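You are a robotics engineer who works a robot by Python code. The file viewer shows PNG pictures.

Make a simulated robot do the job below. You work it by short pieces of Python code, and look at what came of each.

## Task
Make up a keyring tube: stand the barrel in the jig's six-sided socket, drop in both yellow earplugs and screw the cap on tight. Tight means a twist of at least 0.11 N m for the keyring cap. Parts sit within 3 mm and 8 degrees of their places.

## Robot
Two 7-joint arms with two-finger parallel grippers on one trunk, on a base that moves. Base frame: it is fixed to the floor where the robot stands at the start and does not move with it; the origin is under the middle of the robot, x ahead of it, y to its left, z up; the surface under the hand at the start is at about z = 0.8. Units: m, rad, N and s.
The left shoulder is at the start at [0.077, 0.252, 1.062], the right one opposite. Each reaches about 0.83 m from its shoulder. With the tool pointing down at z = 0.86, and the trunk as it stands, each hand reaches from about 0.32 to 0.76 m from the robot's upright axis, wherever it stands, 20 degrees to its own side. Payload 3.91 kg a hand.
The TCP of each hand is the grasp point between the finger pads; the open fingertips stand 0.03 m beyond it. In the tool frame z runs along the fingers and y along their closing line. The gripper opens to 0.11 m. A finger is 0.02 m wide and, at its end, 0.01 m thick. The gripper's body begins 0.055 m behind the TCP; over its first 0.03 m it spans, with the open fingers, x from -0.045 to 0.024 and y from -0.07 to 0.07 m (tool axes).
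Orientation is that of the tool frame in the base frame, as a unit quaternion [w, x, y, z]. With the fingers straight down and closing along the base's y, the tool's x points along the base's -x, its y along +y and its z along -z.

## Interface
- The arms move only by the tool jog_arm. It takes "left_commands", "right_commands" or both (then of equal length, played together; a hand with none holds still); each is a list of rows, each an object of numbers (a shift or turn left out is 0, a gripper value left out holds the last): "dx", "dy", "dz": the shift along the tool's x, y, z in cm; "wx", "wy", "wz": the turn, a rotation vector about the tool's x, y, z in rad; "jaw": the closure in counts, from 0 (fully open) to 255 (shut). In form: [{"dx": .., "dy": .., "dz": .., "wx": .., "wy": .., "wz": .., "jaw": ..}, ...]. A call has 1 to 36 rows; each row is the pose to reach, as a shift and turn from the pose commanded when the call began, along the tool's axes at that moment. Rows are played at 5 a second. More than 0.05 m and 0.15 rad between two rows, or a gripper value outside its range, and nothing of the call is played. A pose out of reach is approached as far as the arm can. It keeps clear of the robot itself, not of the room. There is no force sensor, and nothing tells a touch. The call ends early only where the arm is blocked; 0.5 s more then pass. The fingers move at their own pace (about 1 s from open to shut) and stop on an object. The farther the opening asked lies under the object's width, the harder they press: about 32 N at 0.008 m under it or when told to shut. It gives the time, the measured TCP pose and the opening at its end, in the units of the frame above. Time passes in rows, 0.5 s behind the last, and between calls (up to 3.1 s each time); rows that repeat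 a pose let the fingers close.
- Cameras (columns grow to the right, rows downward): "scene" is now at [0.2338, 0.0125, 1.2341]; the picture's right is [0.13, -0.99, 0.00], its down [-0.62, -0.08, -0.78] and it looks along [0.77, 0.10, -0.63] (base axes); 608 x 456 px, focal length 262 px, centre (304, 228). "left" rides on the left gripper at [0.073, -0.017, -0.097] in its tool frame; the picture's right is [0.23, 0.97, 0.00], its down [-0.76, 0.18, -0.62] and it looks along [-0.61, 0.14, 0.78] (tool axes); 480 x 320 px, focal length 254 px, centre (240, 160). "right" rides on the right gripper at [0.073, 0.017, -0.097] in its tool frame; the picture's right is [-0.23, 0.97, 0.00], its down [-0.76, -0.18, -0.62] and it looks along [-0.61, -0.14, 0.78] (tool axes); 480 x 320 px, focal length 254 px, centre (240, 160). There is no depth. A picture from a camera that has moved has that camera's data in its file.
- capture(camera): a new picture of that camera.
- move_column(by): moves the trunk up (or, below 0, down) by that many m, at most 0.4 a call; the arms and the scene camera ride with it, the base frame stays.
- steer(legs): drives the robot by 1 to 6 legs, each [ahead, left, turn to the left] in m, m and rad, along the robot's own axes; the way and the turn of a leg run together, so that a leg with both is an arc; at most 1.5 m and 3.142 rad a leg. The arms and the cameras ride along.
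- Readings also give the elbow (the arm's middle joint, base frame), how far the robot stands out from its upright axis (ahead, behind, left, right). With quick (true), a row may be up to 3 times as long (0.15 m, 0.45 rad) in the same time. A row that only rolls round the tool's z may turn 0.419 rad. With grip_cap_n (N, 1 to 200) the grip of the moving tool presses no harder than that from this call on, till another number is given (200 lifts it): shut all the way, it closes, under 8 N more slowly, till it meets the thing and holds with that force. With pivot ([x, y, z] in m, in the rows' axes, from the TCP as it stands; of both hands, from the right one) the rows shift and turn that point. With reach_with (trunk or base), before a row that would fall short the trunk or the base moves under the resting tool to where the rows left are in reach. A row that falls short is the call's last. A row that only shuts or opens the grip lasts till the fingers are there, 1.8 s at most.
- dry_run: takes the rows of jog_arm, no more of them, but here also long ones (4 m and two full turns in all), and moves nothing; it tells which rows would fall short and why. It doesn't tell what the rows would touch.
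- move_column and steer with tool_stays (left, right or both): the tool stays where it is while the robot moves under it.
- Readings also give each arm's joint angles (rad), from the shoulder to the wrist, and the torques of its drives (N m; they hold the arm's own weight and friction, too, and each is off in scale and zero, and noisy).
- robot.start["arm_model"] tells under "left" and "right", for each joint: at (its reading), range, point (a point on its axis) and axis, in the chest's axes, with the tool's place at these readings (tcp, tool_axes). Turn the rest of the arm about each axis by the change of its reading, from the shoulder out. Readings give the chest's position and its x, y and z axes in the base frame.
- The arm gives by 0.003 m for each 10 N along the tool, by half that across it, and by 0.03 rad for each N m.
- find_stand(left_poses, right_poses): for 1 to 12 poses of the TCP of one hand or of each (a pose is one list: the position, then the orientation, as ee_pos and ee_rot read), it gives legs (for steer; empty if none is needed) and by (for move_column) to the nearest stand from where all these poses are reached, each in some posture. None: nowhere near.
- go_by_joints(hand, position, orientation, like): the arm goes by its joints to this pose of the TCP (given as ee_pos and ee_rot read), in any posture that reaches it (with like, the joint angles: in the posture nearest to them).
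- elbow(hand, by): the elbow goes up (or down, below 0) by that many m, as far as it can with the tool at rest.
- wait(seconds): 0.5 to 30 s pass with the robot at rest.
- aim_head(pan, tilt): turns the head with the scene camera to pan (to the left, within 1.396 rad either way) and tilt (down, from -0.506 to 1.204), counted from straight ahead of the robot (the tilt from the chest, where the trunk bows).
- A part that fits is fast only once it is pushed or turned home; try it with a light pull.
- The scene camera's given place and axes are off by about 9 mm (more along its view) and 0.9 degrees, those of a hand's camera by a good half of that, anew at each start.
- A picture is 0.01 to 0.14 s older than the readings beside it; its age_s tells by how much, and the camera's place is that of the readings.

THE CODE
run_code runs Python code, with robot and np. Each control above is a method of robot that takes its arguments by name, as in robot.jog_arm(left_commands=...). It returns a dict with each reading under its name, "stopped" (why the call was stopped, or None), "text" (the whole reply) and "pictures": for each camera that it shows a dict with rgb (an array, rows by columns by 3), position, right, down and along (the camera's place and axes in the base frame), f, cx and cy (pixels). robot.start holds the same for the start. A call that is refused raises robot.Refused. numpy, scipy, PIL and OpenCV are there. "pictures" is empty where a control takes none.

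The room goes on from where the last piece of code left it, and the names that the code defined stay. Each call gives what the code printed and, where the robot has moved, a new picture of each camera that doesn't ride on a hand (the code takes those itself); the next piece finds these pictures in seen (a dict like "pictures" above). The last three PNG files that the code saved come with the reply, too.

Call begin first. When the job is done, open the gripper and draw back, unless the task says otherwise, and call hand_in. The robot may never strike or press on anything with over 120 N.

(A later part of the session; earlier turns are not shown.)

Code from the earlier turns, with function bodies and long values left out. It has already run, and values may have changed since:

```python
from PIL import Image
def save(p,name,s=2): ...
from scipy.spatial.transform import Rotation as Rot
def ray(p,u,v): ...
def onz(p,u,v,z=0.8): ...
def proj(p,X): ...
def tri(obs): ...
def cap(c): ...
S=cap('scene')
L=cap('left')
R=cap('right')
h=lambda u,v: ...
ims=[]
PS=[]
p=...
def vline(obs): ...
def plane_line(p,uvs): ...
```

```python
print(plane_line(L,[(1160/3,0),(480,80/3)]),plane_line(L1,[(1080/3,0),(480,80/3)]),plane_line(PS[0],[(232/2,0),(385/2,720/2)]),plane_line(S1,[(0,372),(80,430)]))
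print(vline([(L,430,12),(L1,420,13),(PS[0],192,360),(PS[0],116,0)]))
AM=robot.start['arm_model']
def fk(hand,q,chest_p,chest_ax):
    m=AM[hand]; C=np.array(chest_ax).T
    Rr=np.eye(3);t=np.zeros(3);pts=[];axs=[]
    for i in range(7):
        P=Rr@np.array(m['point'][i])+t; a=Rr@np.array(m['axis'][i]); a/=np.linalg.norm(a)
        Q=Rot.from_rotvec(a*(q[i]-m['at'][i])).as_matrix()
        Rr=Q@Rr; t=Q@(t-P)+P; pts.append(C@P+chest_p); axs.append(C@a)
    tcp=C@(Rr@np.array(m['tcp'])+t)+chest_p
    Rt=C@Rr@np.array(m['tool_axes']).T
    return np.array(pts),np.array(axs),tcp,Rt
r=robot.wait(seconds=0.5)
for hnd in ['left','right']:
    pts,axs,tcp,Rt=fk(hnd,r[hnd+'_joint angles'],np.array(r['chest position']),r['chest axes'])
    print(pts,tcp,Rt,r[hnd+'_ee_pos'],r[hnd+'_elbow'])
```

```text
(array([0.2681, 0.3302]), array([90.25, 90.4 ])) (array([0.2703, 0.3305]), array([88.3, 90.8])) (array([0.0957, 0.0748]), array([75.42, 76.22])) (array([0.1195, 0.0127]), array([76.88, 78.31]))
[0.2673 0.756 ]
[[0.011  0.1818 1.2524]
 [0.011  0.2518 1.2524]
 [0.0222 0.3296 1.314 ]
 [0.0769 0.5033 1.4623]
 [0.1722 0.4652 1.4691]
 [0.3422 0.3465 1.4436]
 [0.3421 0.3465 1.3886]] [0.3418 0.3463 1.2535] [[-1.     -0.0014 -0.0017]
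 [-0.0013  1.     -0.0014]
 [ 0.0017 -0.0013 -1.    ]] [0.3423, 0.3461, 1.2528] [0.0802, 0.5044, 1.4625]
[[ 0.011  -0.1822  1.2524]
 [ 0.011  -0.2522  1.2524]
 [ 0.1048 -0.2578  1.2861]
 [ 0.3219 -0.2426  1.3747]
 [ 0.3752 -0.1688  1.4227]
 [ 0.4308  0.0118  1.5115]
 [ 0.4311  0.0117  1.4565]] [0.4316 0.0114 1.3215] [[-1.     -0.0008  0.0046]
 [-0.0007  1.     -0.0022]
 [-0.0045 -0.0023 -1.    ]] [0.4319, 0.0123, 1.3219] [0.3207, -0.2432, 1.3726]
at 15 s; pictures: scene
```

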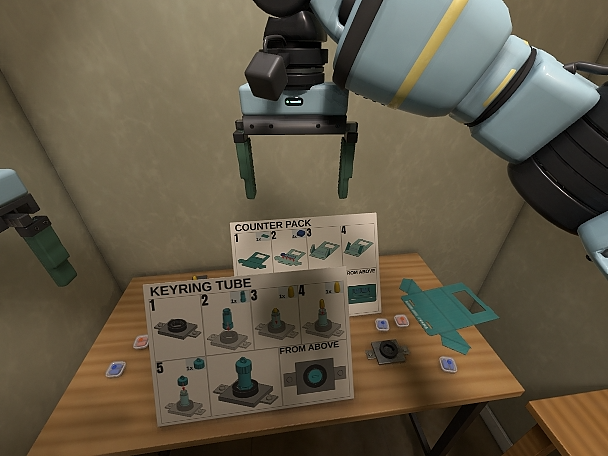

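```python
def q2R(q): return Rot.from_quat([q[1],q[2],q[3],q[0]]).as_matrix()
def R2q(Rm):
    q=Rot.from_matrix(Rm).as_quat(); return [float(q[3]),float(q[0]),float(q[1]),float(q[2])]
RD=np.diag([-1.,1,-1])
def Rz(a): return Rot.from_euler('z',a,degrees=True).as_matrix()
def Ry(a): return Rot.from_euler('y',a,degrees=True).as_matrix()
def Rx(a): return Rot.from_euler('x',a,degrees=True).as_matrix()
def ori(yaw,lean=0,roll=0):
    # yaw: direction in which the hand 'faces' (camera behind); lean>0: wrist leans back to the camera side
    return Rz(yaw)@Rx(roll)@Ry(-lean)@RD
CMD={};ST={}
def upd(r):
    ST.update({k:v for k,v in r.items() if k not in('pictures','text')}); return r
def meas(hnd): return np.array(ST[hnd+'_ee_pos']),q2R(ST[hnd+'_ee_rot'])
def sync(hands=('left','right')):
    for hnd in hands: CMD[hnd]=meas(hnd)
def rowsfor(hnd,poses,jaw=None):
    p0,R0=CMD[hnd];rows=[]
    for p,Rm in poses:
        d=R0.T@(np.array(p)-p0)*100; w=Rot.from_matrix(R0.T@Rm).as_rotvec()
        row=dict(dx=float(d[0]),dy=float(d[1]),dz=float(d[2]),wx=float(w[0]),wy=float(w[1]),wz=float(w[2]))
        if jaw is not None: row['jaw']=float(jaw)
        rows.append(row)
    return rows
def interp(a,b,step=0.025,rstep=0.1):
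    p0,R0=a;p1,R1=b;p1=np.array(p1,float);w=Rot.from_matrix(R0.T@R1).as_rotvec()
    n=max(1,int(np.ceil(max(np.linalg.norm(p1-p0)/step,np.linalg.norm(w)/rstep))))
    return [(p0+(p1-p0)*k/n,R0@Rot.from_rotvec(w*k/n).as_matrix()) for k in range(1,n+1)]
def play(hnd,poses,jaw=None,chunk=24,**kw):
    for i in range(0,len(poses),chunk):
        ps=poses[i:i+chunk]
        r=upd(robot.jog_arm(**{hnd+'_commands':rowsfor(hnd,ps,jaw)},**kw))
        if r['stopped']:
            print('STOPPED',r['stopped']); sync([hnd]); return r
        CMD[hnd]=(np.array(ps[-1][0]),ps[-1][1])
    return r
def goto(hnd,p=None,Rm=None,jaw=None,step=0.025,rstep=0.1,v=True,**kw):
    p=CMD[hnd][0] if p is None else p; Rm=CMD[hnd][1] if Rm is None else Rm
    r=play(hnd,interp(CMD[hnd],(p,Rm),step,rstep),jaw,**kw)
    if v: rep(hnd)
    return r
def rep(hnd):
    p,Rm=meas(hnd)
    print(hnd,'pos',p,'err mm',np.round((p-CMD[hnd][0])*1e3,1),'rot err',np.round(Rot.from_matrix(Rm@CMD[hnd][1].T).as_rotvec(degrees=True),1),'open',ST[hnd+'_opening'],'elbow',ST[hnd+'_elbow'],'q',ST[hnd+'_joint angles'])
def dry(hnd,targets):
    r=robot.dry_run(**{hnd+'_commands':rowsfor(hnd,targets)}); print(r['text'])
upd(robot.wait(seconds=0.5)); sync()
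p0=CMD['right'][0]
dry('right',[(p0,ori(-60)),(p0,ori(-120)),(p0,ori(-170))])
dry('right',[(p0,ori(60)),(p0,ori(120)),(p0,ori(170))])
```

```text
right hand would fall short: row 3 (row 3: joint 5, 7 at its end (1 is at the shoulder); short by 0.001 m and 0.698 rad; another posture of the arm reaches the last pose; with reach_with the robot looks for a place from which the rows are in reach)
every row is in reach
at 15 s; pictures: scene
```

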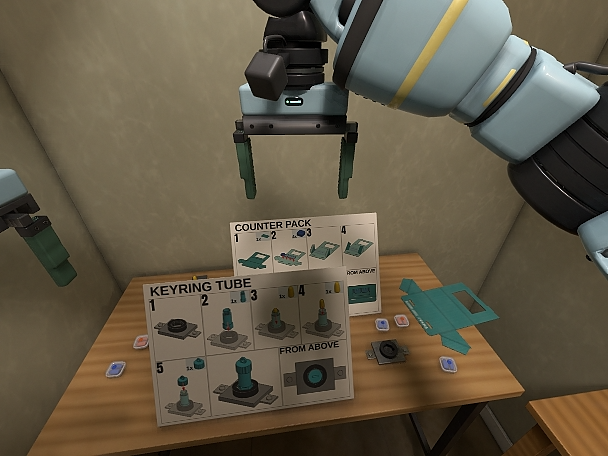

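```python
goto('right',[0.40,-0.2,1.25],ori(90))
Ra=cap('right'); save(Ra,'a.png')
goto('right',[0.36,-0.2,1.2],ori(160))
Rb=cap('right'); save(Rb,'b.png')
```

```text
right pos [ 0.3981 -0.2001  1.248 ] err mm [-1.9 -0.1 -2. ] rot err [ 0.4  0.1 -0. ] open 0.11 elbow [0.255, -0.4581, 1.354] q [2.136, 0.763, -1.494, 1.857, 1.955, -1.812, -0.417]
right pos [ 0.359  -0.2008  1.1992] err mm [-1.  -0.8 -0.8] rot err [0.3 0.4 0.1] open 0.11 elbow [0.2458, -0.4828, 1.3152] q [1.988, 0.84, -1.414, 2.079, 1.894, -1.778, -1.504]
at 22 s; pictures: scene, a.png, b.png
```

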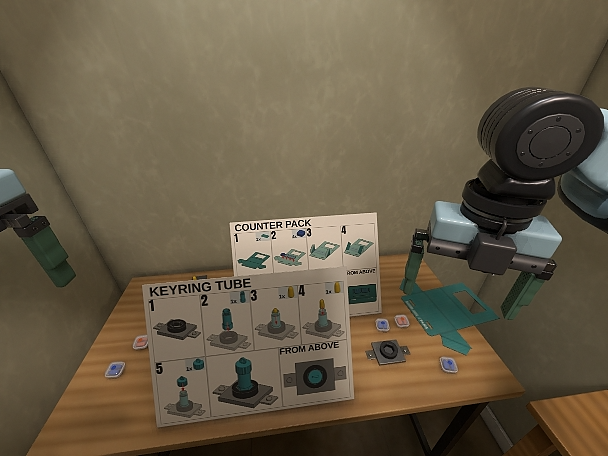

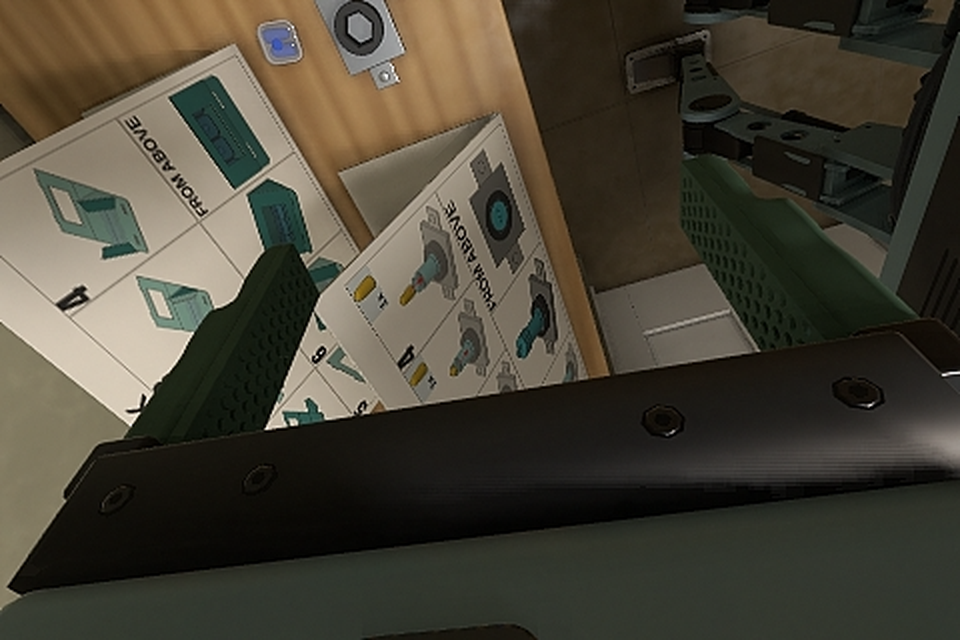

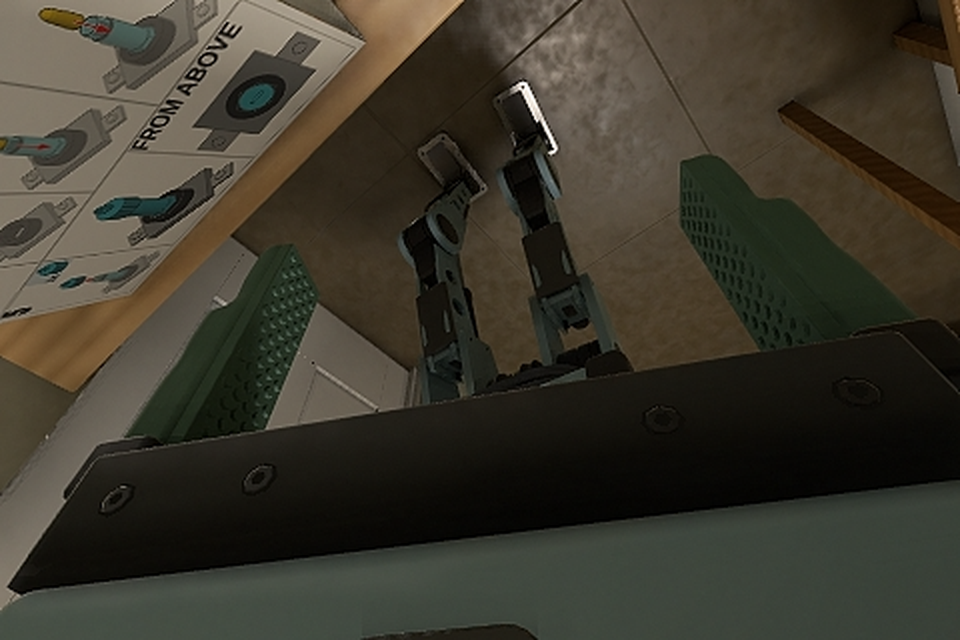

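```python
print('wall',onz(Ra,*h(595,290),0),onz(Ra,*h(700,265),0),onz(Rb,*h(232,236),0),onz(Rb,*h(410,370),0))
print('feet',onz(Rb,*h(510,85),0),onz(Rb,*h(430,137),0),onz(Rb,*h(550,152),0))
print('knee',tri([(Rb,*h(405,245)),(Ra,*h(683,130))]))
print('side leg',onz(Rb,*h(785,108),0),onz(Rb,*h(897,42),0))
print('table edge',onz(Ra,*h(502,0)),onz(Ra,*h(608,372)),onz(Rb,*h(465,0)),onz(Rb,*h(72,391)))
print('card1 BR',onz(Ra,*h(499,113)),'foot',onz(Ra,*h(339,172)),'card2 BR',onz(Ra,*h(236,43)))
print('c1 TR',tri([(R1,*h(392,237)),(Ra,*h(316,298))]))
print('jig',tri([(R1,*h(305,124)),(Ra,*h(359,27)),(R,127,96)]))
def crop(p,u,v,w=60,s=8,name=None,gain=1.0,hh=None):
    hh=hh or w
    u0=int(round(u-w));v0=int(round(v-hh))
    im=Image.fromarray(np.clip(p['rgb'].astype(float)*gain,0,255).astype(np.uint8)).crop((u0,v0,u0+2*w,v0+2*hh)).resize((2*w*s,2*hh*s),Image.BICUBIC)
    if name: im.save(name)
    print('crop origin',u0,v0,'scale',s)
    return im
crop(S,260,295,165,4,'a.png',1.6,hh=110)
```

```text
wall [0.2305 0.7452 0.    ] [-0.0982  0.7242  0.    ] [0.1938 0.76   0.    ] [-0.5147  0.6633  0.    ]
feet [ 0.1063 -0.1233  0.    ] [0.111  0.1104 0.    ] [-0.0894 -0.1266  0.    ]
knee (array([ 0.2331, -0.052 ,  0.8499]), [array([ 9.2, -1.6]), array([-4.1,  9.7])])
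side leg [-0.3068 -0.6613  0.    ] [-0.2951 -0.9079  0.    ]
table edge [ 0.3736 -0.208   0.8   ] [0.314  0.2957 0.8   ] [ 0.3774 -0.1988  0.8   ] [0.2901 0.531  0.8   ]
card1 BR [ 0.3967 -0.1106  0.8   ] foot [ 0.5837 -0.089   0.8   ] card2 BR [ 0.6287 -0.2316  0.8   ]
c1 TR (array([ 0.5455, -0.0881,  1.0478]), [array([0. , 0.1]), array([ 0.1, -0. ])])
jig (array([ 0.5049, -0.2176,  0.8029]), [array([0.2, 1.6]), array([ 1.8, -0.4]), array([ 0.2, -0.1])])
crop origin 95 185 scale 4
at 22 s; pictures: a.png
```

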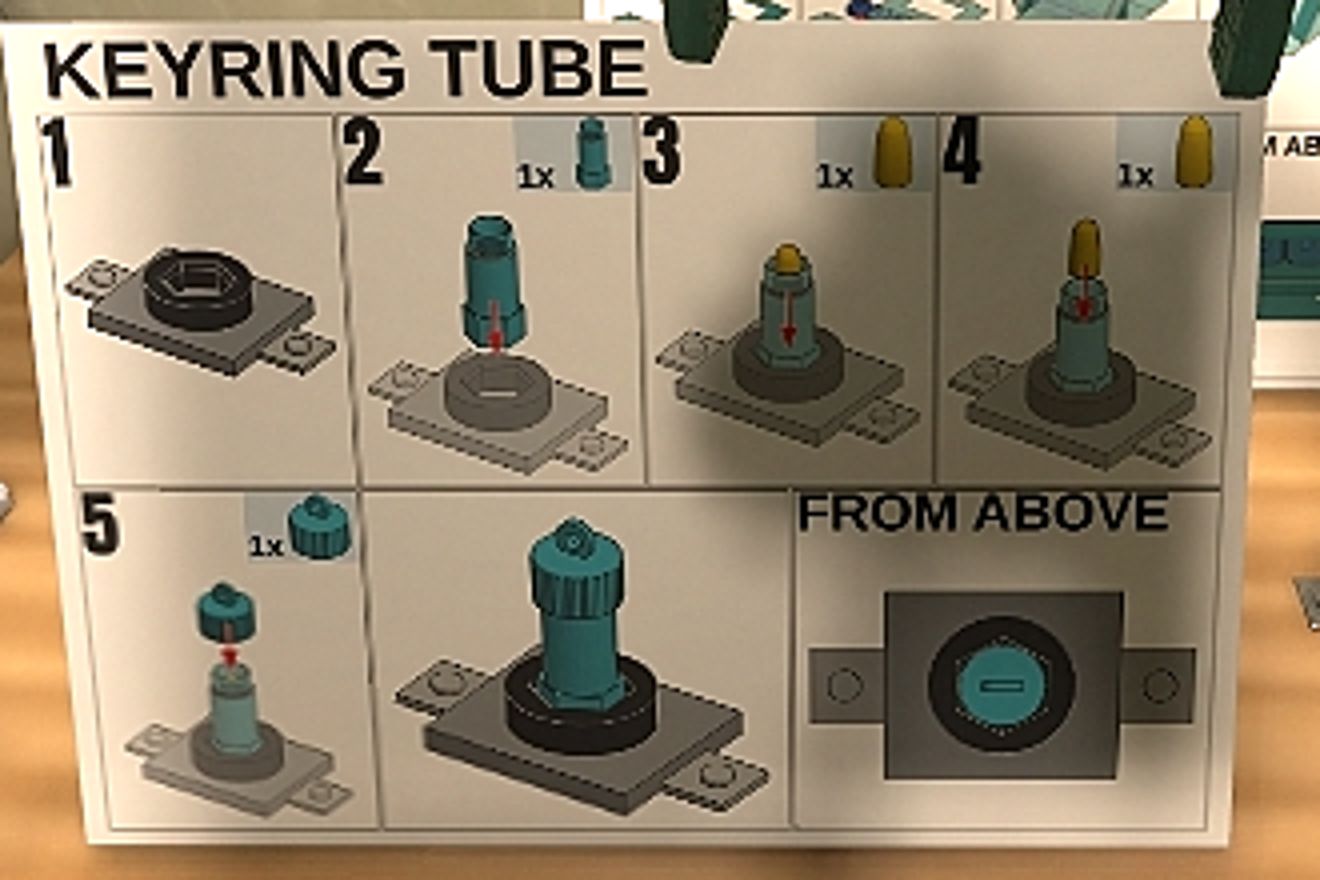

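```python
JIG=np.array([0.505,-0.2176,0.81])
RV=[]
def snap(hnd):
    p=cap(hnd); p['tcp']=meas(hnd); return p
goto('right',[0.46,-0.25,1.1],ori(90))
goto('right',[0.50,-0.24,0.92],ori(90))
RV.append(snap('right')); save(RV[-1],'a.png')
goto('right',[0.48,-0.24,0.90],ori(40))
RV.append(snap('right')); save(RV[-1],'b.png')
goto('right',[0.47,-0.235,0.90],ori(0))
RV.append(snap('right')); save(RV[-1],'c.png')
```

```text
right pos [ 0.4591 -0.2497  1.0973] err mm [-0.9  0.3 -2.7] rot err [ 0.5  0.5 -0.5] open 0.11 elbow [0.2511, -0.4801, 1.2719] q [1.808, 0.843, -1.567, 1.778, 1.642, -1.618, -0.627]
right pos [ 0.4982 -0.2389  0.9156] err mm [-1.8  1.1 -4.4] rot err [ 0.4  0.4 -0.2] open 0.11 elbow [0.2825, -0.4409, 1.1897] q [1.529, 0.686, -1.7, 1.499, 1.436, -1.304, -0.728]
right pos [ 0.4777 -0.2392  0.8979] err mm [-2.3  0.8 -2.1] rot err [ 0.4  0.4 -0.1] open 0.11 elbow [0.2688, -0.45, 1.177] q [1.466, 0.723, -1.674, 1.574, 1.37, -1.293, 0.192]
right pos [ 0.4684 -0.234   0.8987] err mm [-1.6  1.  -1.3] rot err [ 0.3  0.3 -0.2] open 0.11 elbow [0.2677, -0.4514, 1.1769] q [1.452, 0.731, -1.66, 1.611, 1.353, -1.306, 0.922]
at 31 s; pictures: scene, a.png, b.png, c.png
```

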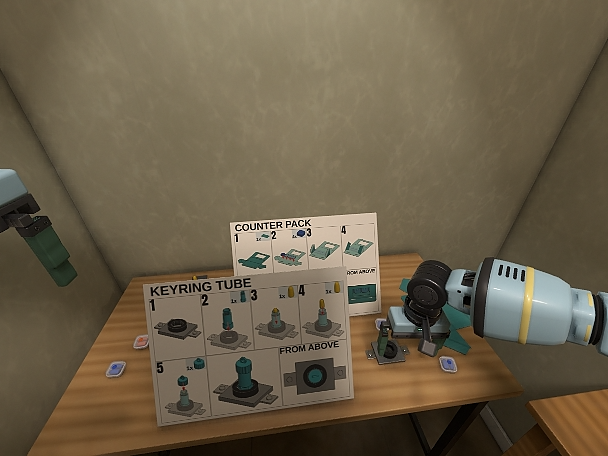

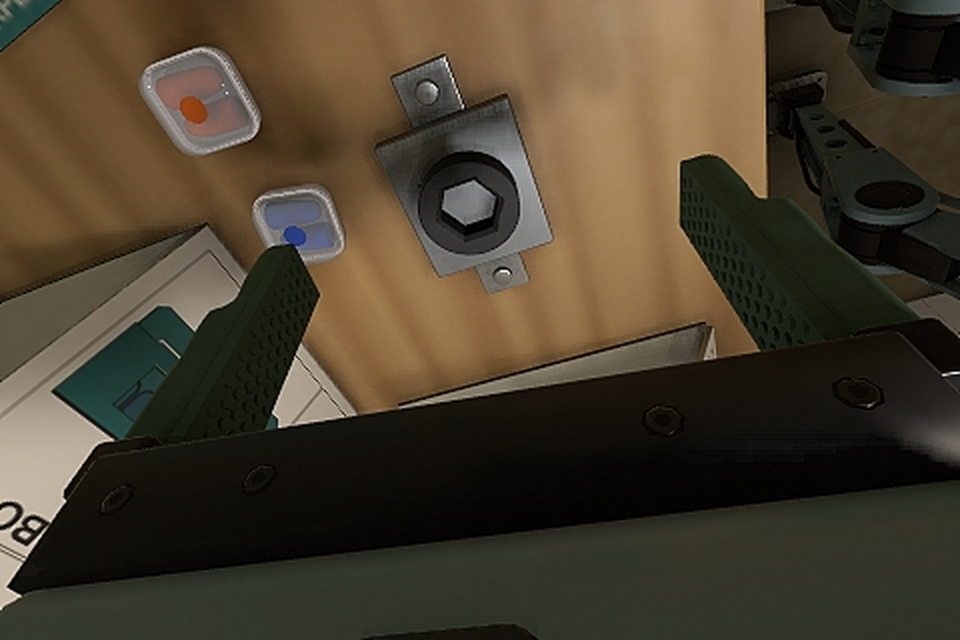

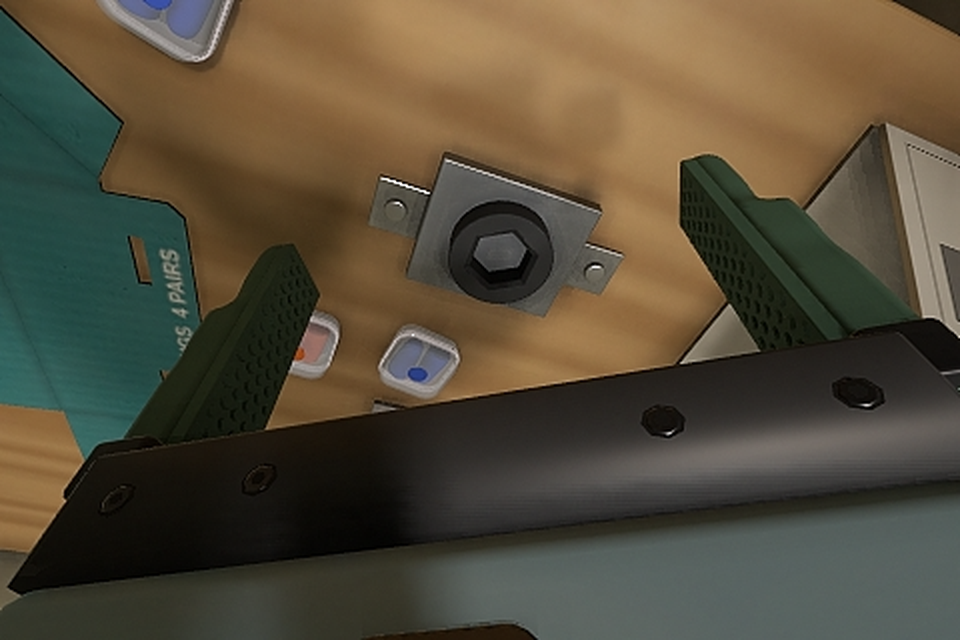

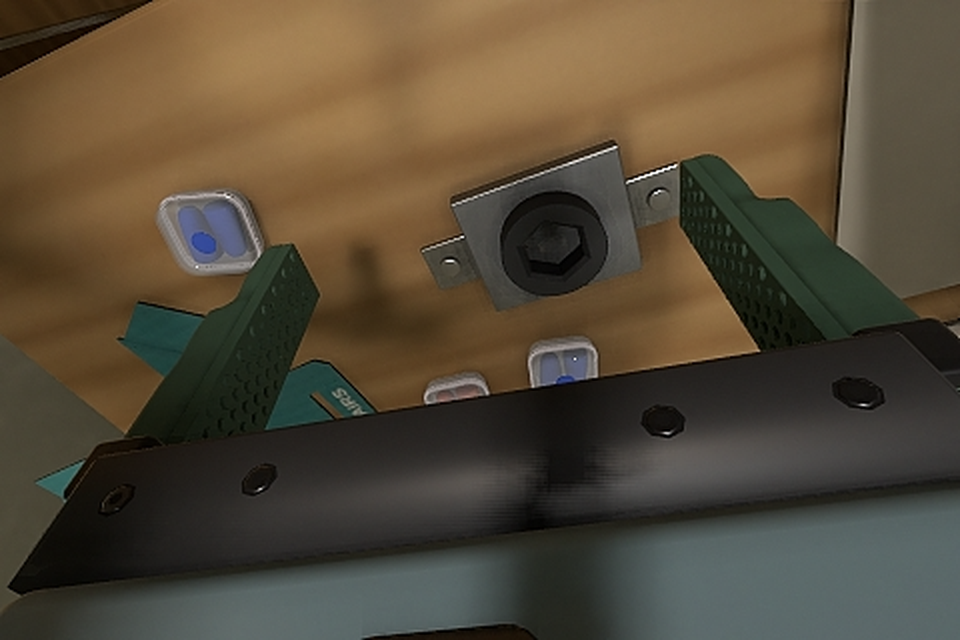

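```python
r=robot.capture(camera='right'); print(r.keys())
def snap(hnd):
    upd(robot.wait(seconds=0.5)); p=cap(hnd); p['tcp']=meas(hnd); return p
RV[2]=snap('right'); rep('right')
goto('right',[0.47,-0.235,0.89],ori(-35))
RV.append(snap('right')); rep('right')
goto('right',[0.47,-0.27,0.89],ori(60,20))
RV.append(snap('right')); rep('right')
from PIL import ImageDraw
def gcrop(p,u,v,w=60,s=6,gain=1.0,hh=None,grid=10,gamma=1.0):
    hh=hh or w
    u0=int(round(u-w));v0=int(round(v-hh))
    a=np.clip(p['rgb'].astype(float)*gain/255,0,1)**gamma*255
    im=Image.fromarray(a.astype(np.uint8)).crop((u0,v0,u0+2*w,v0+2*hh)).resize((2*w*s,2*hh*s),Image.BICUBIC)
    d=ImageDraw.Draw(im)
    if grid:
        for x in range((u0//grid+1)*grid,u0+2*w,grid):
            d.line([((x-u0)*s,0),((x-u0)*s,8)],fill=(255,255,0)); d.text(((x-u0)*s+2,8),str(x),fill=(255,255,0))
        for y in range((v0//grid+1)*grid,v0+2*hh,grid):
            d.line([(0,(y-v0)*s),(8,(y-v0)*s)],fill=(255,255,0)); d.text((10,(y-v0)*s-5),str(y),fill=(255,255,0))
    im.info['o']=(u0,v0,s)
    return im
def tile(ims,name,cols=2):
    W=max(i.width for i in ims);H=max(i.height for i in ims);rows=(len(ims)+cols-1)//cols
    T=Image.new('RGB',(W*min(cols,len(ims)),H*rows))
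    for k,i in enumerate(ims):
        T.paste(i,((k%cols)*W,(k//cols)*H)); print(name,k,'at',((k%cols)*W,(k//cols)*H),'origin',i.info.get('o'))
    T.save(name)
ims=[gcrop(p,*proj(p,JIG),w=75,s=5,gamma=0.6) for p in RV]
tile(ims[:2],'a.png');tile(ims[2:4],'b.png');tile(ims[4:],'c.png')
```

```text
dict_keys(['stopped', 'text', 'taken', 'pictures'])
right pos [ 0.4684 -0.2336  0.8992] err mm [-1.6  1.4 -0.8] rot err [ 0.3  0.3 -0.2] open 0.11 elbow [0.2678, -0.4531, 1.1761] q [1.452, 0.731, -1.66, 1.611, 1.353, -1.306, 0.92]
right pos [ 0.4702 -0.2329  0.8888] err mm [ 0.2  2.1 -1.2] rot err [-0.   0.4 -0.3] open 0.11 elbow [0.2669, -0.4461, 1.1648] q [1.414, 0.721, -1.63, 1.593, 1.323, -1.311, 1.527]
right pos [ 0.4699 -0.233   0.8887] err mm [-0.1  2.  -1.3] rot err [-0.   0.4 -0.2] open 0.11 elbow [0.2669, -0.4461, 1.1648] q [1.414, 0.721, -1.628, 1.593, 1.323, -1.312, 1.525]
right pos [ 0.4676 -0.2679  0.8889] err mm [-2.4  2.1 -1.1] rot err [0.2 0.4 0. ] open 0.11 elbow [0.2115, -0.5073, 1.1788] q [1.396, 0.96, -1.67, 1.693, 1.443, -0.892, -0.321]
right pos [ 0.4674 -0.2679  0.8887] err mm [-2.6  2.1 -1.3] rot err [ 0.2  0.4 -0.1] open 0.11 elbow [0.2115, -0.5073, 1.1788] q [1.396, 0.96, -1.67, 1.693, 1.442, -0.892, -0.318]
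a.png 0 at (0, 0) origin (161, 25, 5)
a.png 1 at (750, 0) origin (171, 48, 5)
b.png 0 at (0, 0) origin (192, 48, 5)
b.png 1 at (750, 0) origin (217, 31, 5)
c.png 0 at (0, 0) origin (165, 43, 5)
at 38 s; pictures: scene, a.png, b.png, c.png
```

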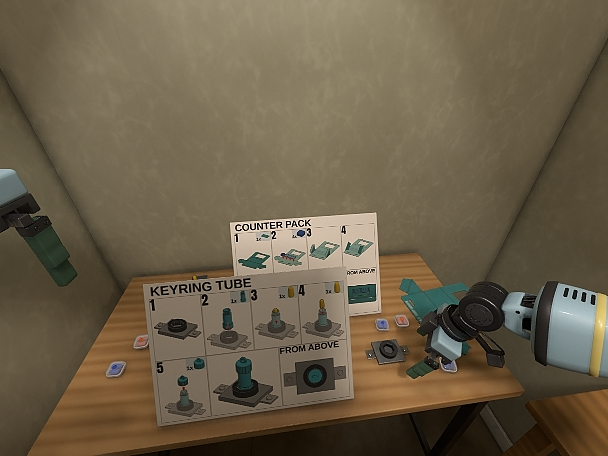

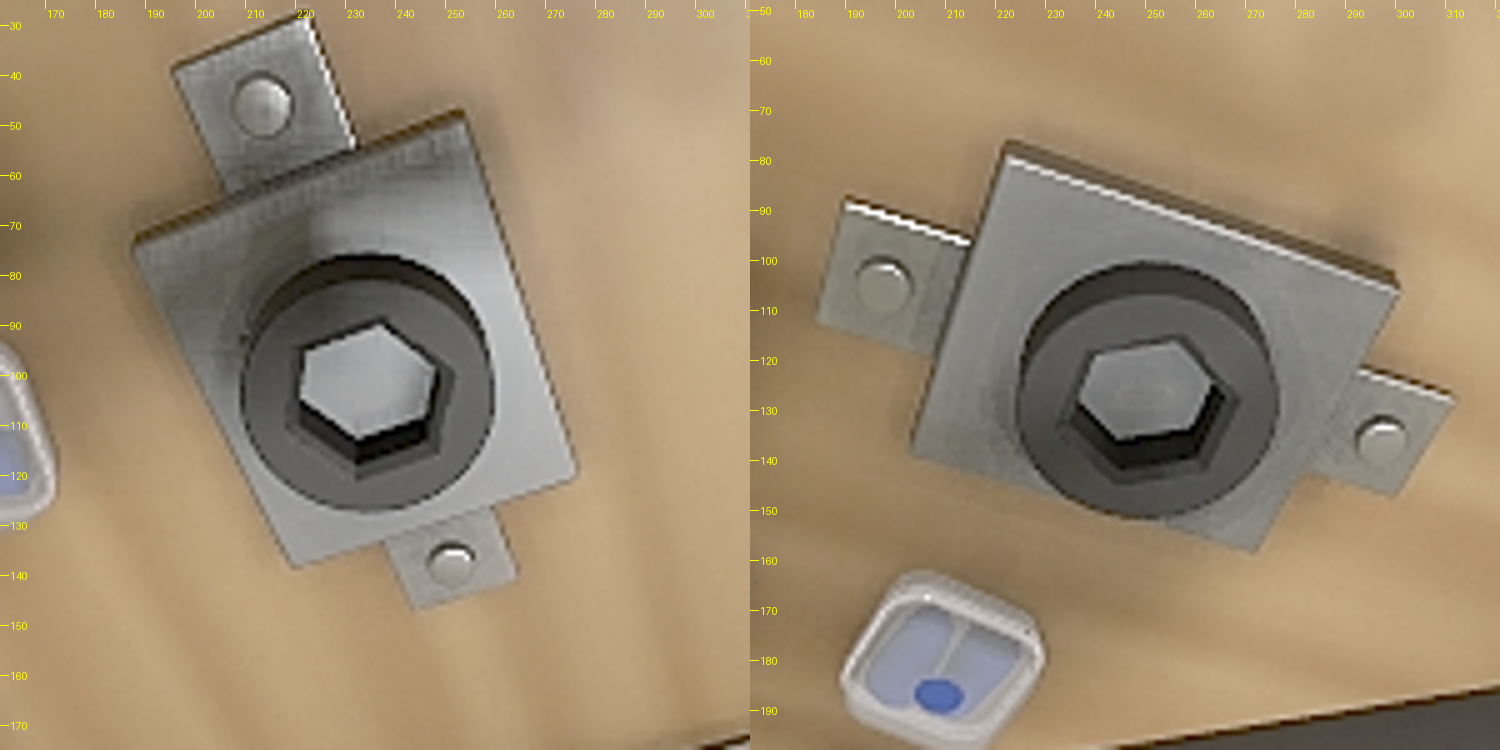

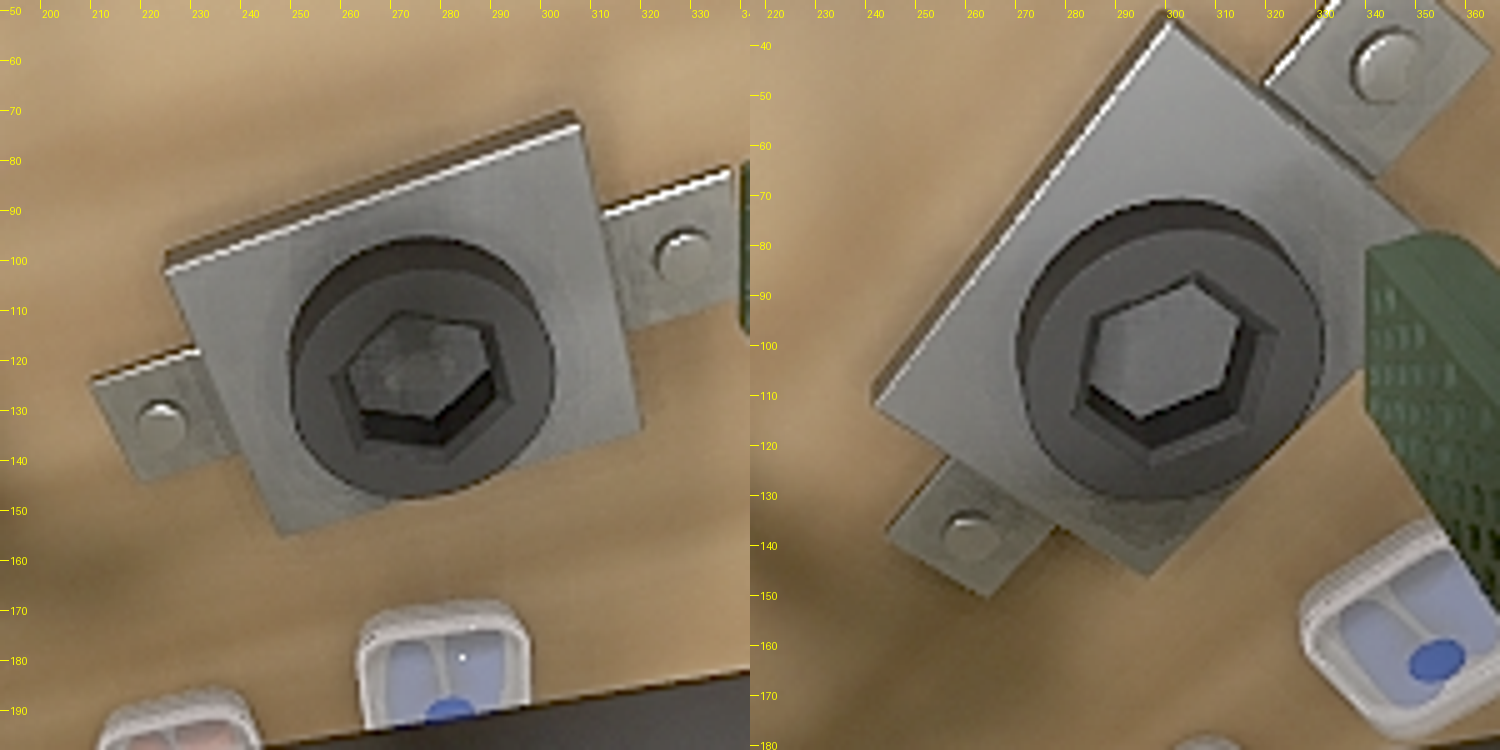

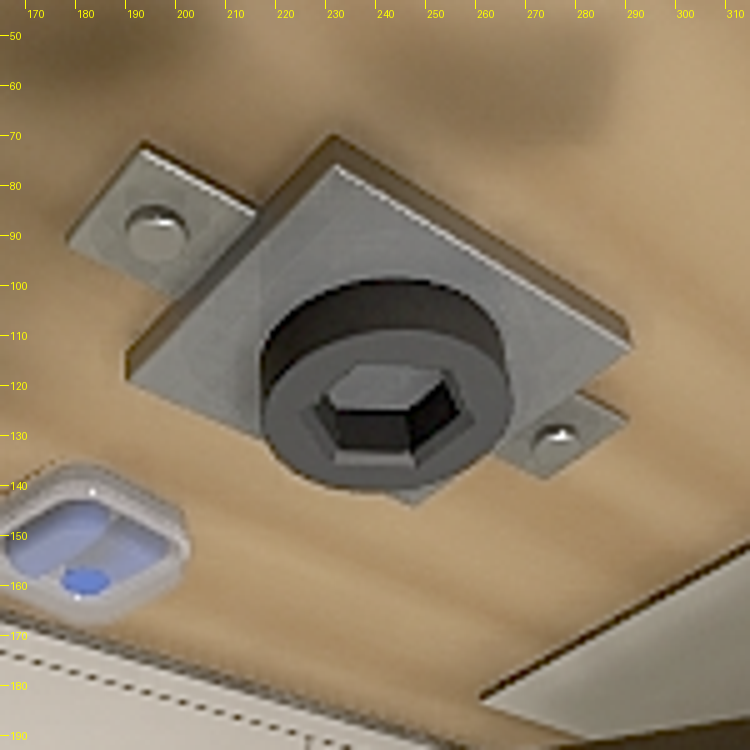

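```python
from scipy.optimize import least_squares
def corr(p,dl):
    Rc=np.array([p['right'],p['down'],p['along']]).T
    U,_,Vt=np.linalg.svd(Rc);Rc=U@Vt
    R2=Rc@Rot.from_rotvec(dl[3:6]).as_matrix()
    q=dict(p);q['position']=np.array(p['position'])+Rc@dl[:3];q['right'],q['down'],q['along']=R2.T
    return q
org=[(161,25,0),(171,48,750),(192,48,0),(217,31,750),(165,43,0)]
raw={0:dict(A=(464,122),B=(579,475),C=(294,569),D=(133,249),E=(309,18),F=(172,70),G=(519,576),H=(417,610)),
1:dict(A=(1006,158),B=(1400,291),C=(1255,552),D=(911,452),E=(845,203),F=(816,322),G=(1455,400),H=(1394,496)),
2:dict(A=(165,273),B=(581,128),C=(643,428),D=(281,537),E=(91,384),F=(143,483),G=(731,173)),
3:dict(A=(873,404),B=(1170,22),D=(1147,577),E=(885,534),F=(987,598),H=(1492,52)),
4:dict(A=(335,166),B=(634,348),C=(413,506),D=(126,380),E=(141,150),F=(66,240),G=(629,420),H=(545,479))}
OBR=[(RV[i],n,org[i][0]+(x-org[i][2])/5,org[i][1]+y/5) for i in raw for n,(x,y) in raw[i].items()]
def bundle(OB,sp=0.0005,sr=0.002,verbose=True,spx=0.4):
    names=sorted({o[1] for o in OB}); views=[]
    for o in OB:
        if not any(o[0] is v for v in views): views.append(o[0])
    vi=[next(k for k,v in enumerate(views) if v is o[0]) for o in OB]
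    X0=[tri([(p,u,v) for p,n,u,v in OB if n==m])[0] for m in names]
    nv=len(views)
    def res(x,full=True):
        dl=x[:6];dv=x[6:6+6*nv].reshape(nv,6);X=x[6+6*nv:].reshape(-1,3)
        cs=[corr(corr(v,dl),d) for v,d in zip(views,dv)]
        e=np.concatenate([proj(cs[k],X[names.index(n)])-[u,v] for k,(p,n,u,v) in zip(vi,OB)])
        if not full: return e
        return np.concatenate([e/spx,dl[:3]/0.004,dl[3:]/0.007,(dv[:,:3]/sp).ravel(),(dv[:,3:]/sr).ravel()])
    s=least_squares(res,np.concatenate([np.zeros(6+6*nv),np.ravel(X0)]),x_scale=0.001)
    cov=np.linalg.inv(s.jac.T@s.jac);sd=np.sqrt(np.diag(cov))
    X=dict(zip(names,s.x[6+6*nv:].reshape(-1,3)))
    if verbose:
        print('dl',s.x[:6],'sd',sd[:6],'rms px',np.sqrt(np.mean(res(s.x,False)**2)))
        print('per view',np.round(s.x[6:6+6*nv].reshape(nv,6)*1e3,1))
        for k,n in enumerate(names): print(n,X[n],sd[6+6*nv+3*k:9+6*nv+3*k])
    return s.x[:6],X
DLR,XJ=bundle(OBR)
c=np.mean([XJ[k] for k in 'ABCD'],0);print(c,np.linalg.norm(XJ['A']-XJ['B']),np.linalg.norm(XJ['A']-XJ['D']))
d=XJ['B']-XJ['A']+XJ['C']-XJ['D'];print(np.degrees(np.arctan2(d[1],d[0])))
```

```text
dl [-0.0003  0.0019  0.0009 -0.0041 -0.0026  0.0002] sd [0.0011 0.0017 0.0035 0.0041 0.0055 0.0058] rms px 0.19886640669662778
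per view [[ 0.1  0.5  0.  -2.   0.1  0.9]
 [ 0.  -0.6  0.   2.   0.  -0.4]
 [-0.7  0.   0.  -0.4 -2.  -0.8]
 [ 0.6  0.  -0.1  0.2  1.9  0.5]
 [-0.1  0.   0.  -0.2 -0.2 -0.1]]
A [ 0.4832 -0.2505  0.8071] [0.0005 0.0007 0.0022]
B [ 0.4749 -0.1833  0.807 ] [0.0006 0.001  0.0024]
C [ 0.5329 -0.1758  0.806 ] [0.0012 0.0012 0.0025]
D [ 0.5407 -0.2436  0.8066] [0.0013 0.0007 0.0023]
E [ 0.5033 -0.2698  0.8021] [0.0007 0.001  0.0023]
F [ 0.526  -0.2673  0.8015] [0.001  0.001  0.0023]
G [ 0.4902 -0.1592  0.801 ] [0.0007 0.0014 0.0025]
H [ 0.5122 -0.1569  0.8017] [0.001  0.0015 0.0025]
[ 0.5079 -0.2133  0.8067] 0.06765379421558652 0.05788232305699816
96.79406917506333
at 38 s; pictures: none, as the robot has not moved
```

```python
RC=[corr(p,DLR) for p in RV]
def cp(i,x,y): return (RC[i],org[i][0]+(x-org[i][2])/5,org[i][1]+y/5)
JC=np.array([0.5079,-0.2133,0.806])
def show(n,obs):
    X,e=tri(obs); d=X-JC; print(n,X,'r',round(np.hypot(*d[:2])*1e3,1),'ang',round(np.degrees(np.arctan2(d[1],d[0])),1),e)
# vertex at 66.8 deg (far-left) and 6.8 (far)
show('floor 66',[cp(0,361,440),cp(1,1193,432),cp(2,492,372),cp(3,1226,381),cp(4,410,410)])
show('wall 66',[cp(0,361,466),cp(1,1196,457),cp(2,497,398),cp(3,1243,408),cp(4,413,454)])
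show('top 66',[cp(0,359,480),cp(1,1203,470),cp(2,513,410),cp(3,1260,428),cp(4,417,466)])
show('floor 6',[cp(0,302,400),cp(1,1122,442),cp(2,435,420),cp(3,1141,419),cp(4,335,410)])
show('wall 6',[cp(0,299,428),cp(1,1123,471),cp(2,437,446),cp(3,1152,449),cp(4,335,452)])
show('top 6',[cp(0,286,434),cp(1,1120,484),cp(2,441,461),cp(3,1152,467),cp(4,334,464)])
def overlay(p,curves,u,v,w=60,s=6,gamma=0.6,hh=None):
    im=gcrop(p,u,v,w=w,s=s,gamma=gamma,hh=hh);u0,v0,_=im.info['o'];d=ImageDraw.Draw(im)
    for cv_,col in curves:
        pts=[tuple((proj(p,X)-[u0,v0])*s) for X in cv_]
        d.line(pts,fill=col,width=1)
    return im
def circ(c,r,z=None,n=48,a0=0):
    z=c[2] if z is None else z
    return [np.array([c[0]+r*np.cos(np.radians(a0)+2*np.pi*k/n),c[1]+r*np.sin(np.radians(a0)+2*np.pi*k/n),z]) for k in range(n+1)]
cur=[(circ(JC,0.0205,0.818),'red'),(circ(JC,0.0125,0.806,6,6.8),'lime'),(circ(JC,0.0145,0.818,6,6.8),'cyan')]
tile([overlay(p,cur,*proj(p,JC+[0,0,0.008]),w=40,s=7) for p in RC],'a.png',3)
```

```text
floor 66 [ 0.5108 -0.2049  0.8151] r 8.9 ang 70.6 [array([0.9, 0.9]), array([-2.3, -0.8]), array([-5.2,  2.6]), array([ 1.4, -9.2]), array([-1.1,  3.9])]
wall 66 [ 0.5108 -0.205   0.824 ] r 8.8 ang 71.0 [array([0.9, 0.8]), array([-2.2, -0. ]), array([-4.7,  3.1]), array([ 0.7, -9.1]), array([-0.7,  3.1])]
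top 66 [ 0.5114 -0.2039  0.827 ] r 10.0 ang 69.3 [array([0.8, 1. ]), array([-2.7,  0.5]), array([-5.9,  3.2]), array([  0.2, -11.5]), array([-1. ,  4.3])]
floor 6 [ 0.5156 -0.2163  0.8161] r 8.2 ang -21.2 [array([ 4.1, -0.8]), array([-2.5, -3. ]), array([-6.4,  1.1]), array([10.6, -1.7]), array([1.3, 1.9])]
wall 6 [ 0.5156 -0.2164  0.825 ] r 8.3 ang -22.0 [array([ 4.2, -1.6]), array([-2.7, -2.9]), array([-5.8,  1.9]), array([10.7, -1.6]), array([1.8, 1.7])]
top 6 [ 0.5166 -0.2169  0.8277] r 9.4 ang -22.3 [array([ 5.4, -1.5]), array([-3. , -2.9]), array([-6.6,  1.8]), array([11.8, -2.2]), array([1.1, 2.1])]
a.png 0 at (0, 0) origin (195, 64, 7)
a.png 1 at (560, 0) origin (210, 86, 7)
a.png 2 at (1120, 0) origin (234, 83, 7)
a.png 3 at (0, 560) origin (262, 63, 7)
a.png 4 at (560, 560) origin (202, 82, 7)
at 38 s; pictures: a.png
```

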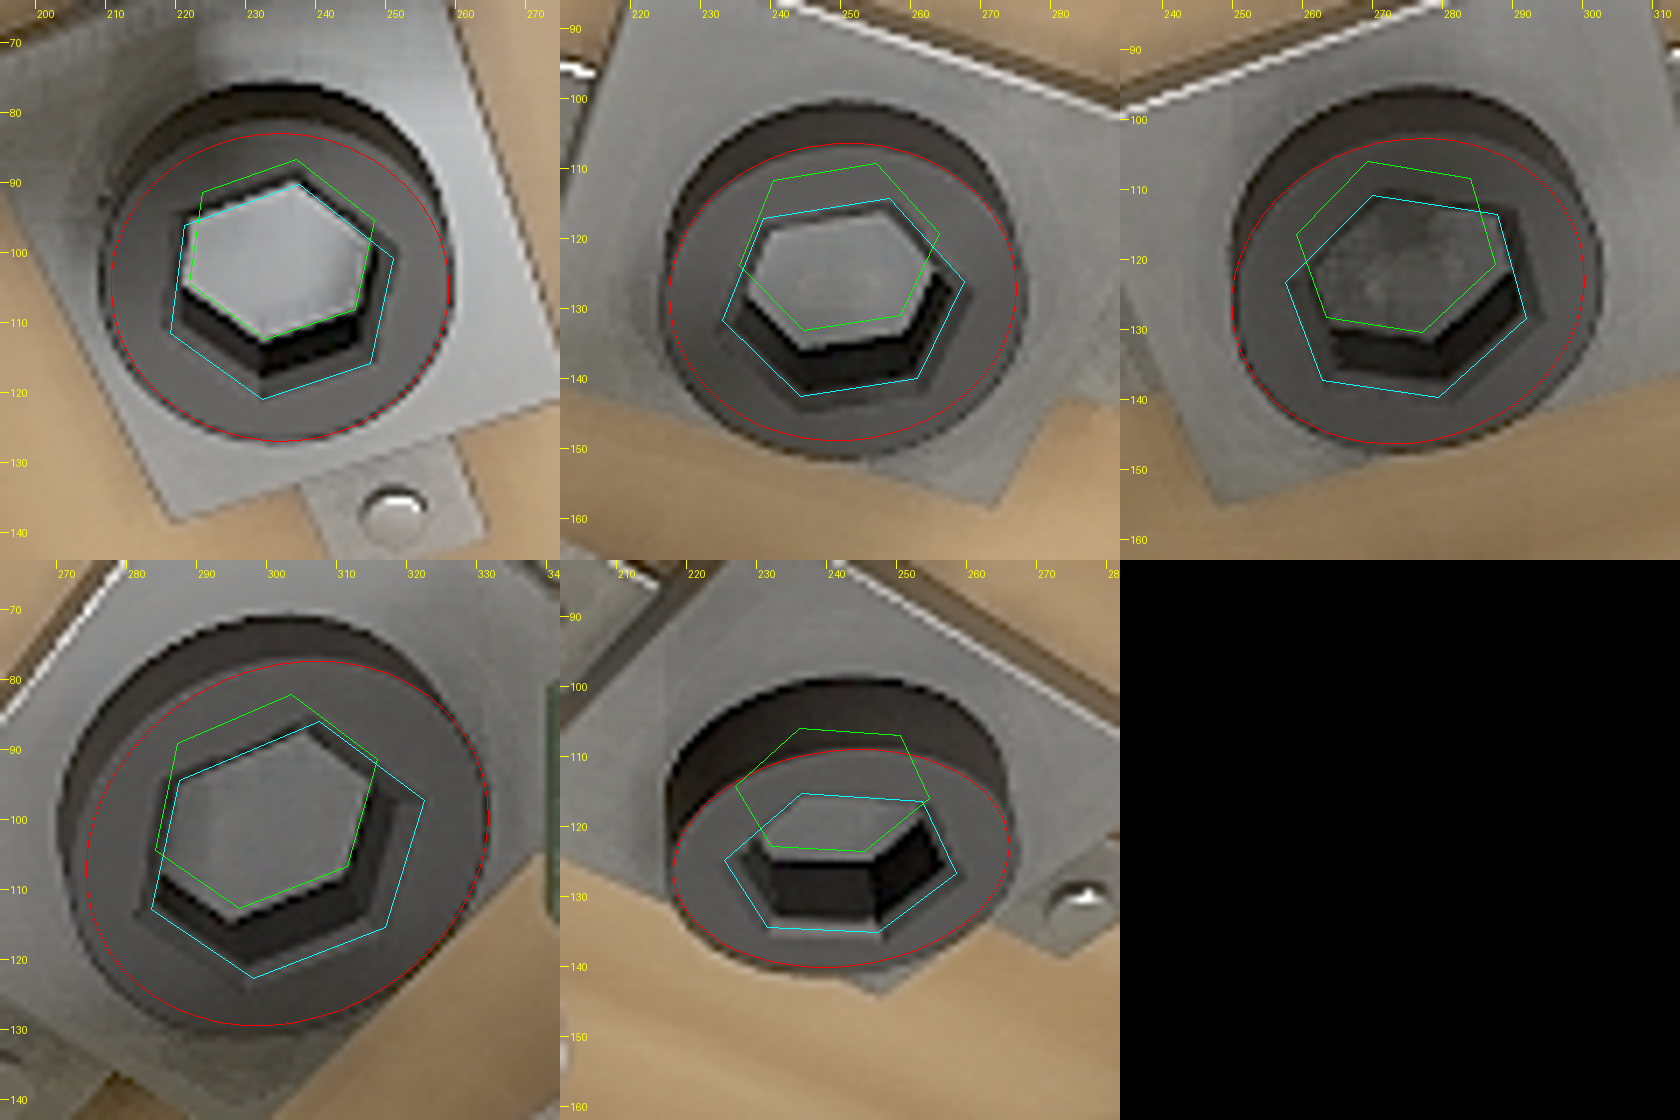

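```python
JC=np.array([0.5080,-0.2133,0.8065])
def quad(a,b,c,d,n=40):
    a,b,c,d=map(np.array,(a,b,c,d));s=np.linspace(0,1,n)
    return np.array([(a*(1-u)+b*u)*(1-v)+(d*(1-u)+c*u)*v for u in np.linspace(0,1,85) for v in np.linspace(0,1,60)])
CARD1=quad([0.348,0.311,0.8],[0.397,-0.1106,0.8],[0.547,-0.090,1.056],[0.498,0.331,1.056])
CARD2=quad([0.579,0.190,0.8],[0.6287,-0.2316,0.8],[0.777,-0.211,1.058],[0.727,0.208,1.058])
def segd(P,a,b):
    t=np.clip((P-a)@(b-a)/((b-a)@(b-a)+1e-12),0,1);return np.linalg.norm(P-a-t[:,None]*(b-a),axis=1).min()
def boxd(P,p,Rm,lo,hi):
    Q=(P-p)@Rm;d=np.maximum(np.maximum(np.array(lo)-Q,Q-np.array(hi)),0);return np.linalg.norm(d,axis=1).min()
def handclear(hnd,p,Rm,P,op=0.11):
    sy=-1 if hnd=='left' else 1
    return dict(fing=boxd(P,p,Rm,[-0.012,-op/2-0.016,-0.055],[0.012,op/2+0.016,0.03]),body=boxd(P,p,Rm,[-0.045,-0.072,-0.125],[0.03,0.072,-0.055]),
      cam=segd(P,p+Rm@[0.085,sy*0.02,-0.112],p+Rm@[0.04,0,-0.14])-0.03,wrist=segd(P,p+Rm@[0,0,-0.13],p+Rm@[0,0,-0.19])-0.052)
def armclear(pts,P):
    e,w=pts[3],pts[5]
    return dict(upper=segd(P,pts[1],e)-0.06,elbow=segd(P,e,e+(w-e)*0.3)-0.075,fore=segd(P,e+(w-e)*0.45,e+(w-e)*0.68)-0.066)
def clear(hnd):
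    pts,axs,tcp,Rt=fk(hnd,ST[hnd+'_joint angles'],np.array(ST['chest position']),ST['chest axes'])
    p,Rm=meas(hnd)
    for n,P in (('card1',CARD1),('card2',CARD2)):
        d={**handclear(hnd,p,Rm,P,ST[hnd+'_opening']),**armclear(pts,P)};k=min(d,key=d.get);print(n,k,round(d[k],3),end='; ')
    print('wall',round(0.73+0.12*pts[3][0]-pts[3][1]-0.085,3),'base',ST['robot x, y, heading'],'chest',ST['chest position'])
goto('right',[0.45,-0.28,1.0],ori(40,10))
goto('right',[0.33,-0.30,1.2],ori(20,0))
clear('right')
goto('left',[0.48,0.38,1.2],ori(0,10)); clear('left')
LV=[snap('left')];save(LV[-1],'a.png')
```

```text
right pos [ 0.4481 -0.2793  0.9969] err mm [-1.9  0.7 -3.1] rot err [ 0.3  0.3 -0.2] open 0.11 elbow [0.212, -0.5199, 1.2296] q [1.62, 1.019, -1.632, 1.899, 1.435, -1.267, 0.202]
right pos [ 0.3285 -0.2998  1.2   ] err mm [-1.5  0.2  0. ] rot err [ 0.1  0.  -0.1] open 0.11 elbow [0.164, -0.5475, 1.3019] q [2.037, 1.159, -1.443, 2.18, 1.909, -1.826, 0.728]
card1 fing 0.292; card2 fing 0.438; wall 1.21 base [0.0005, -0.0012, -0.002] chest [-0.0088, 0.0001, 1.2544]
left pos [0.4798 0.3813 1.2011] err mm [-0.2  1.3  1.1] rot err [-0.3 -0.2 -0.1] open 0.1097 elbow [0.1599, 0.4821, 1.4404] q [-0.386, 2.334, 0.49, 1.676, 2.117, -1.173, 0.447]
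card1 fing 0.116; card2 fing 0.277; wall 0.181 base [0.0005, -0.0012, -0.002] chest [-0.0085, 0.0001, 1.2545]
at 44 s; pictures: scene, a.png
```

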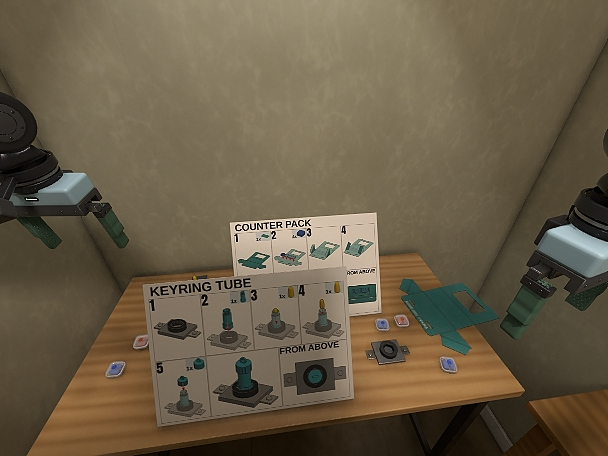

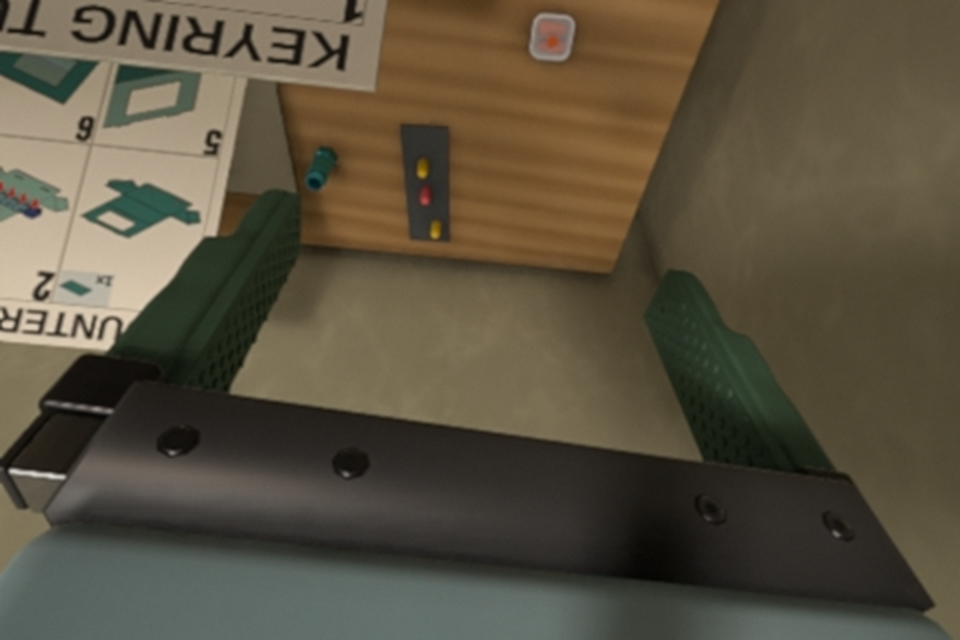

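```python
goto('right',[0.28,-0.30,1.25],ori(20,0))
r=upd(robot.steer(legs=[[0.10,0.12,0.0]])); print(r['text']); sync()
clear('left');clear('right')
LV.append(snap('left'));save(LV[-1],'a.png')
```

```text
right pos [ 0.2771 -0.2998  1.2476] err mm [-2.9  0.2 -2.4] rot err [ 0.1  0.  -0.1] open 0.11 elbow [0.1453, -0.5493, 1.3171] q [2.147, 1.197, -1.344, 2.26, 2.1, -1.923, 0.831]
clock: 50.1
left_ee_pos: [0.5375, 0.4506, 1.2011]
left_ee_rot: [0.089, 0.0, 0.996, -0.003]
left_opening: 0.1097
left_joint angles: [-0.386, 2.334, 0.49, 1.676, 2.117, -1.173, 0.447]
left_joint torques: [15.36, 8.3, 6.69, -3.61, -0.02, 0.27, -0.05]
left_elbow: [0.2191, 0.5515, 1.4413]
right_ee_pos: [0.3346, -0.2295, 1.2462]
right_ee_rot: [-0.001, -0.173, 0.985, 0.001]
right_opening: 0.11
right_joint angles: [2.145, 1.197, -1.346, 2.26, 2.1, -1.923, 0.831]
right_joint torques: [11.35, -2.5, 5.92, -1.97, 0.22, -0.38, 0.02]
right_elbow: [0.2009, -0.4814, 1.3174]
trunk travel left (down, up): [-0.505, 0.01]
robot x, y, heading: [0.0561, 0.0664, 0.003]
stands out: [0.513, 0.28, 0.562, 0.62]
chest position: [0.0483, 0.069, 1.2554]
chest axes: [[0.9864, 0.0015, -0.1642], [-0.0015, 1.0, 0.0], [0.1642, 0.0002, 0.9864]]
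head pan, tilt: [0.0, 0.6]
stopped in leg 1: the robot was blocked (the scanner: something stands in an arm's way); the commanded pose is now the measured one
card1 fing 0.128; card2 fing 0.27; wall 0.119 base [0.0561, 0.0664, 0.003] chest [0.0483, 0.069, 1.2554]
card1 fing 0.285; card2 fing 0.438; wall 1.151 base [0.0561, 0.0664, 0.003] chest [0.0483, 0.069, 1.2554]
at 51 s; pictures: scene, a.png
```

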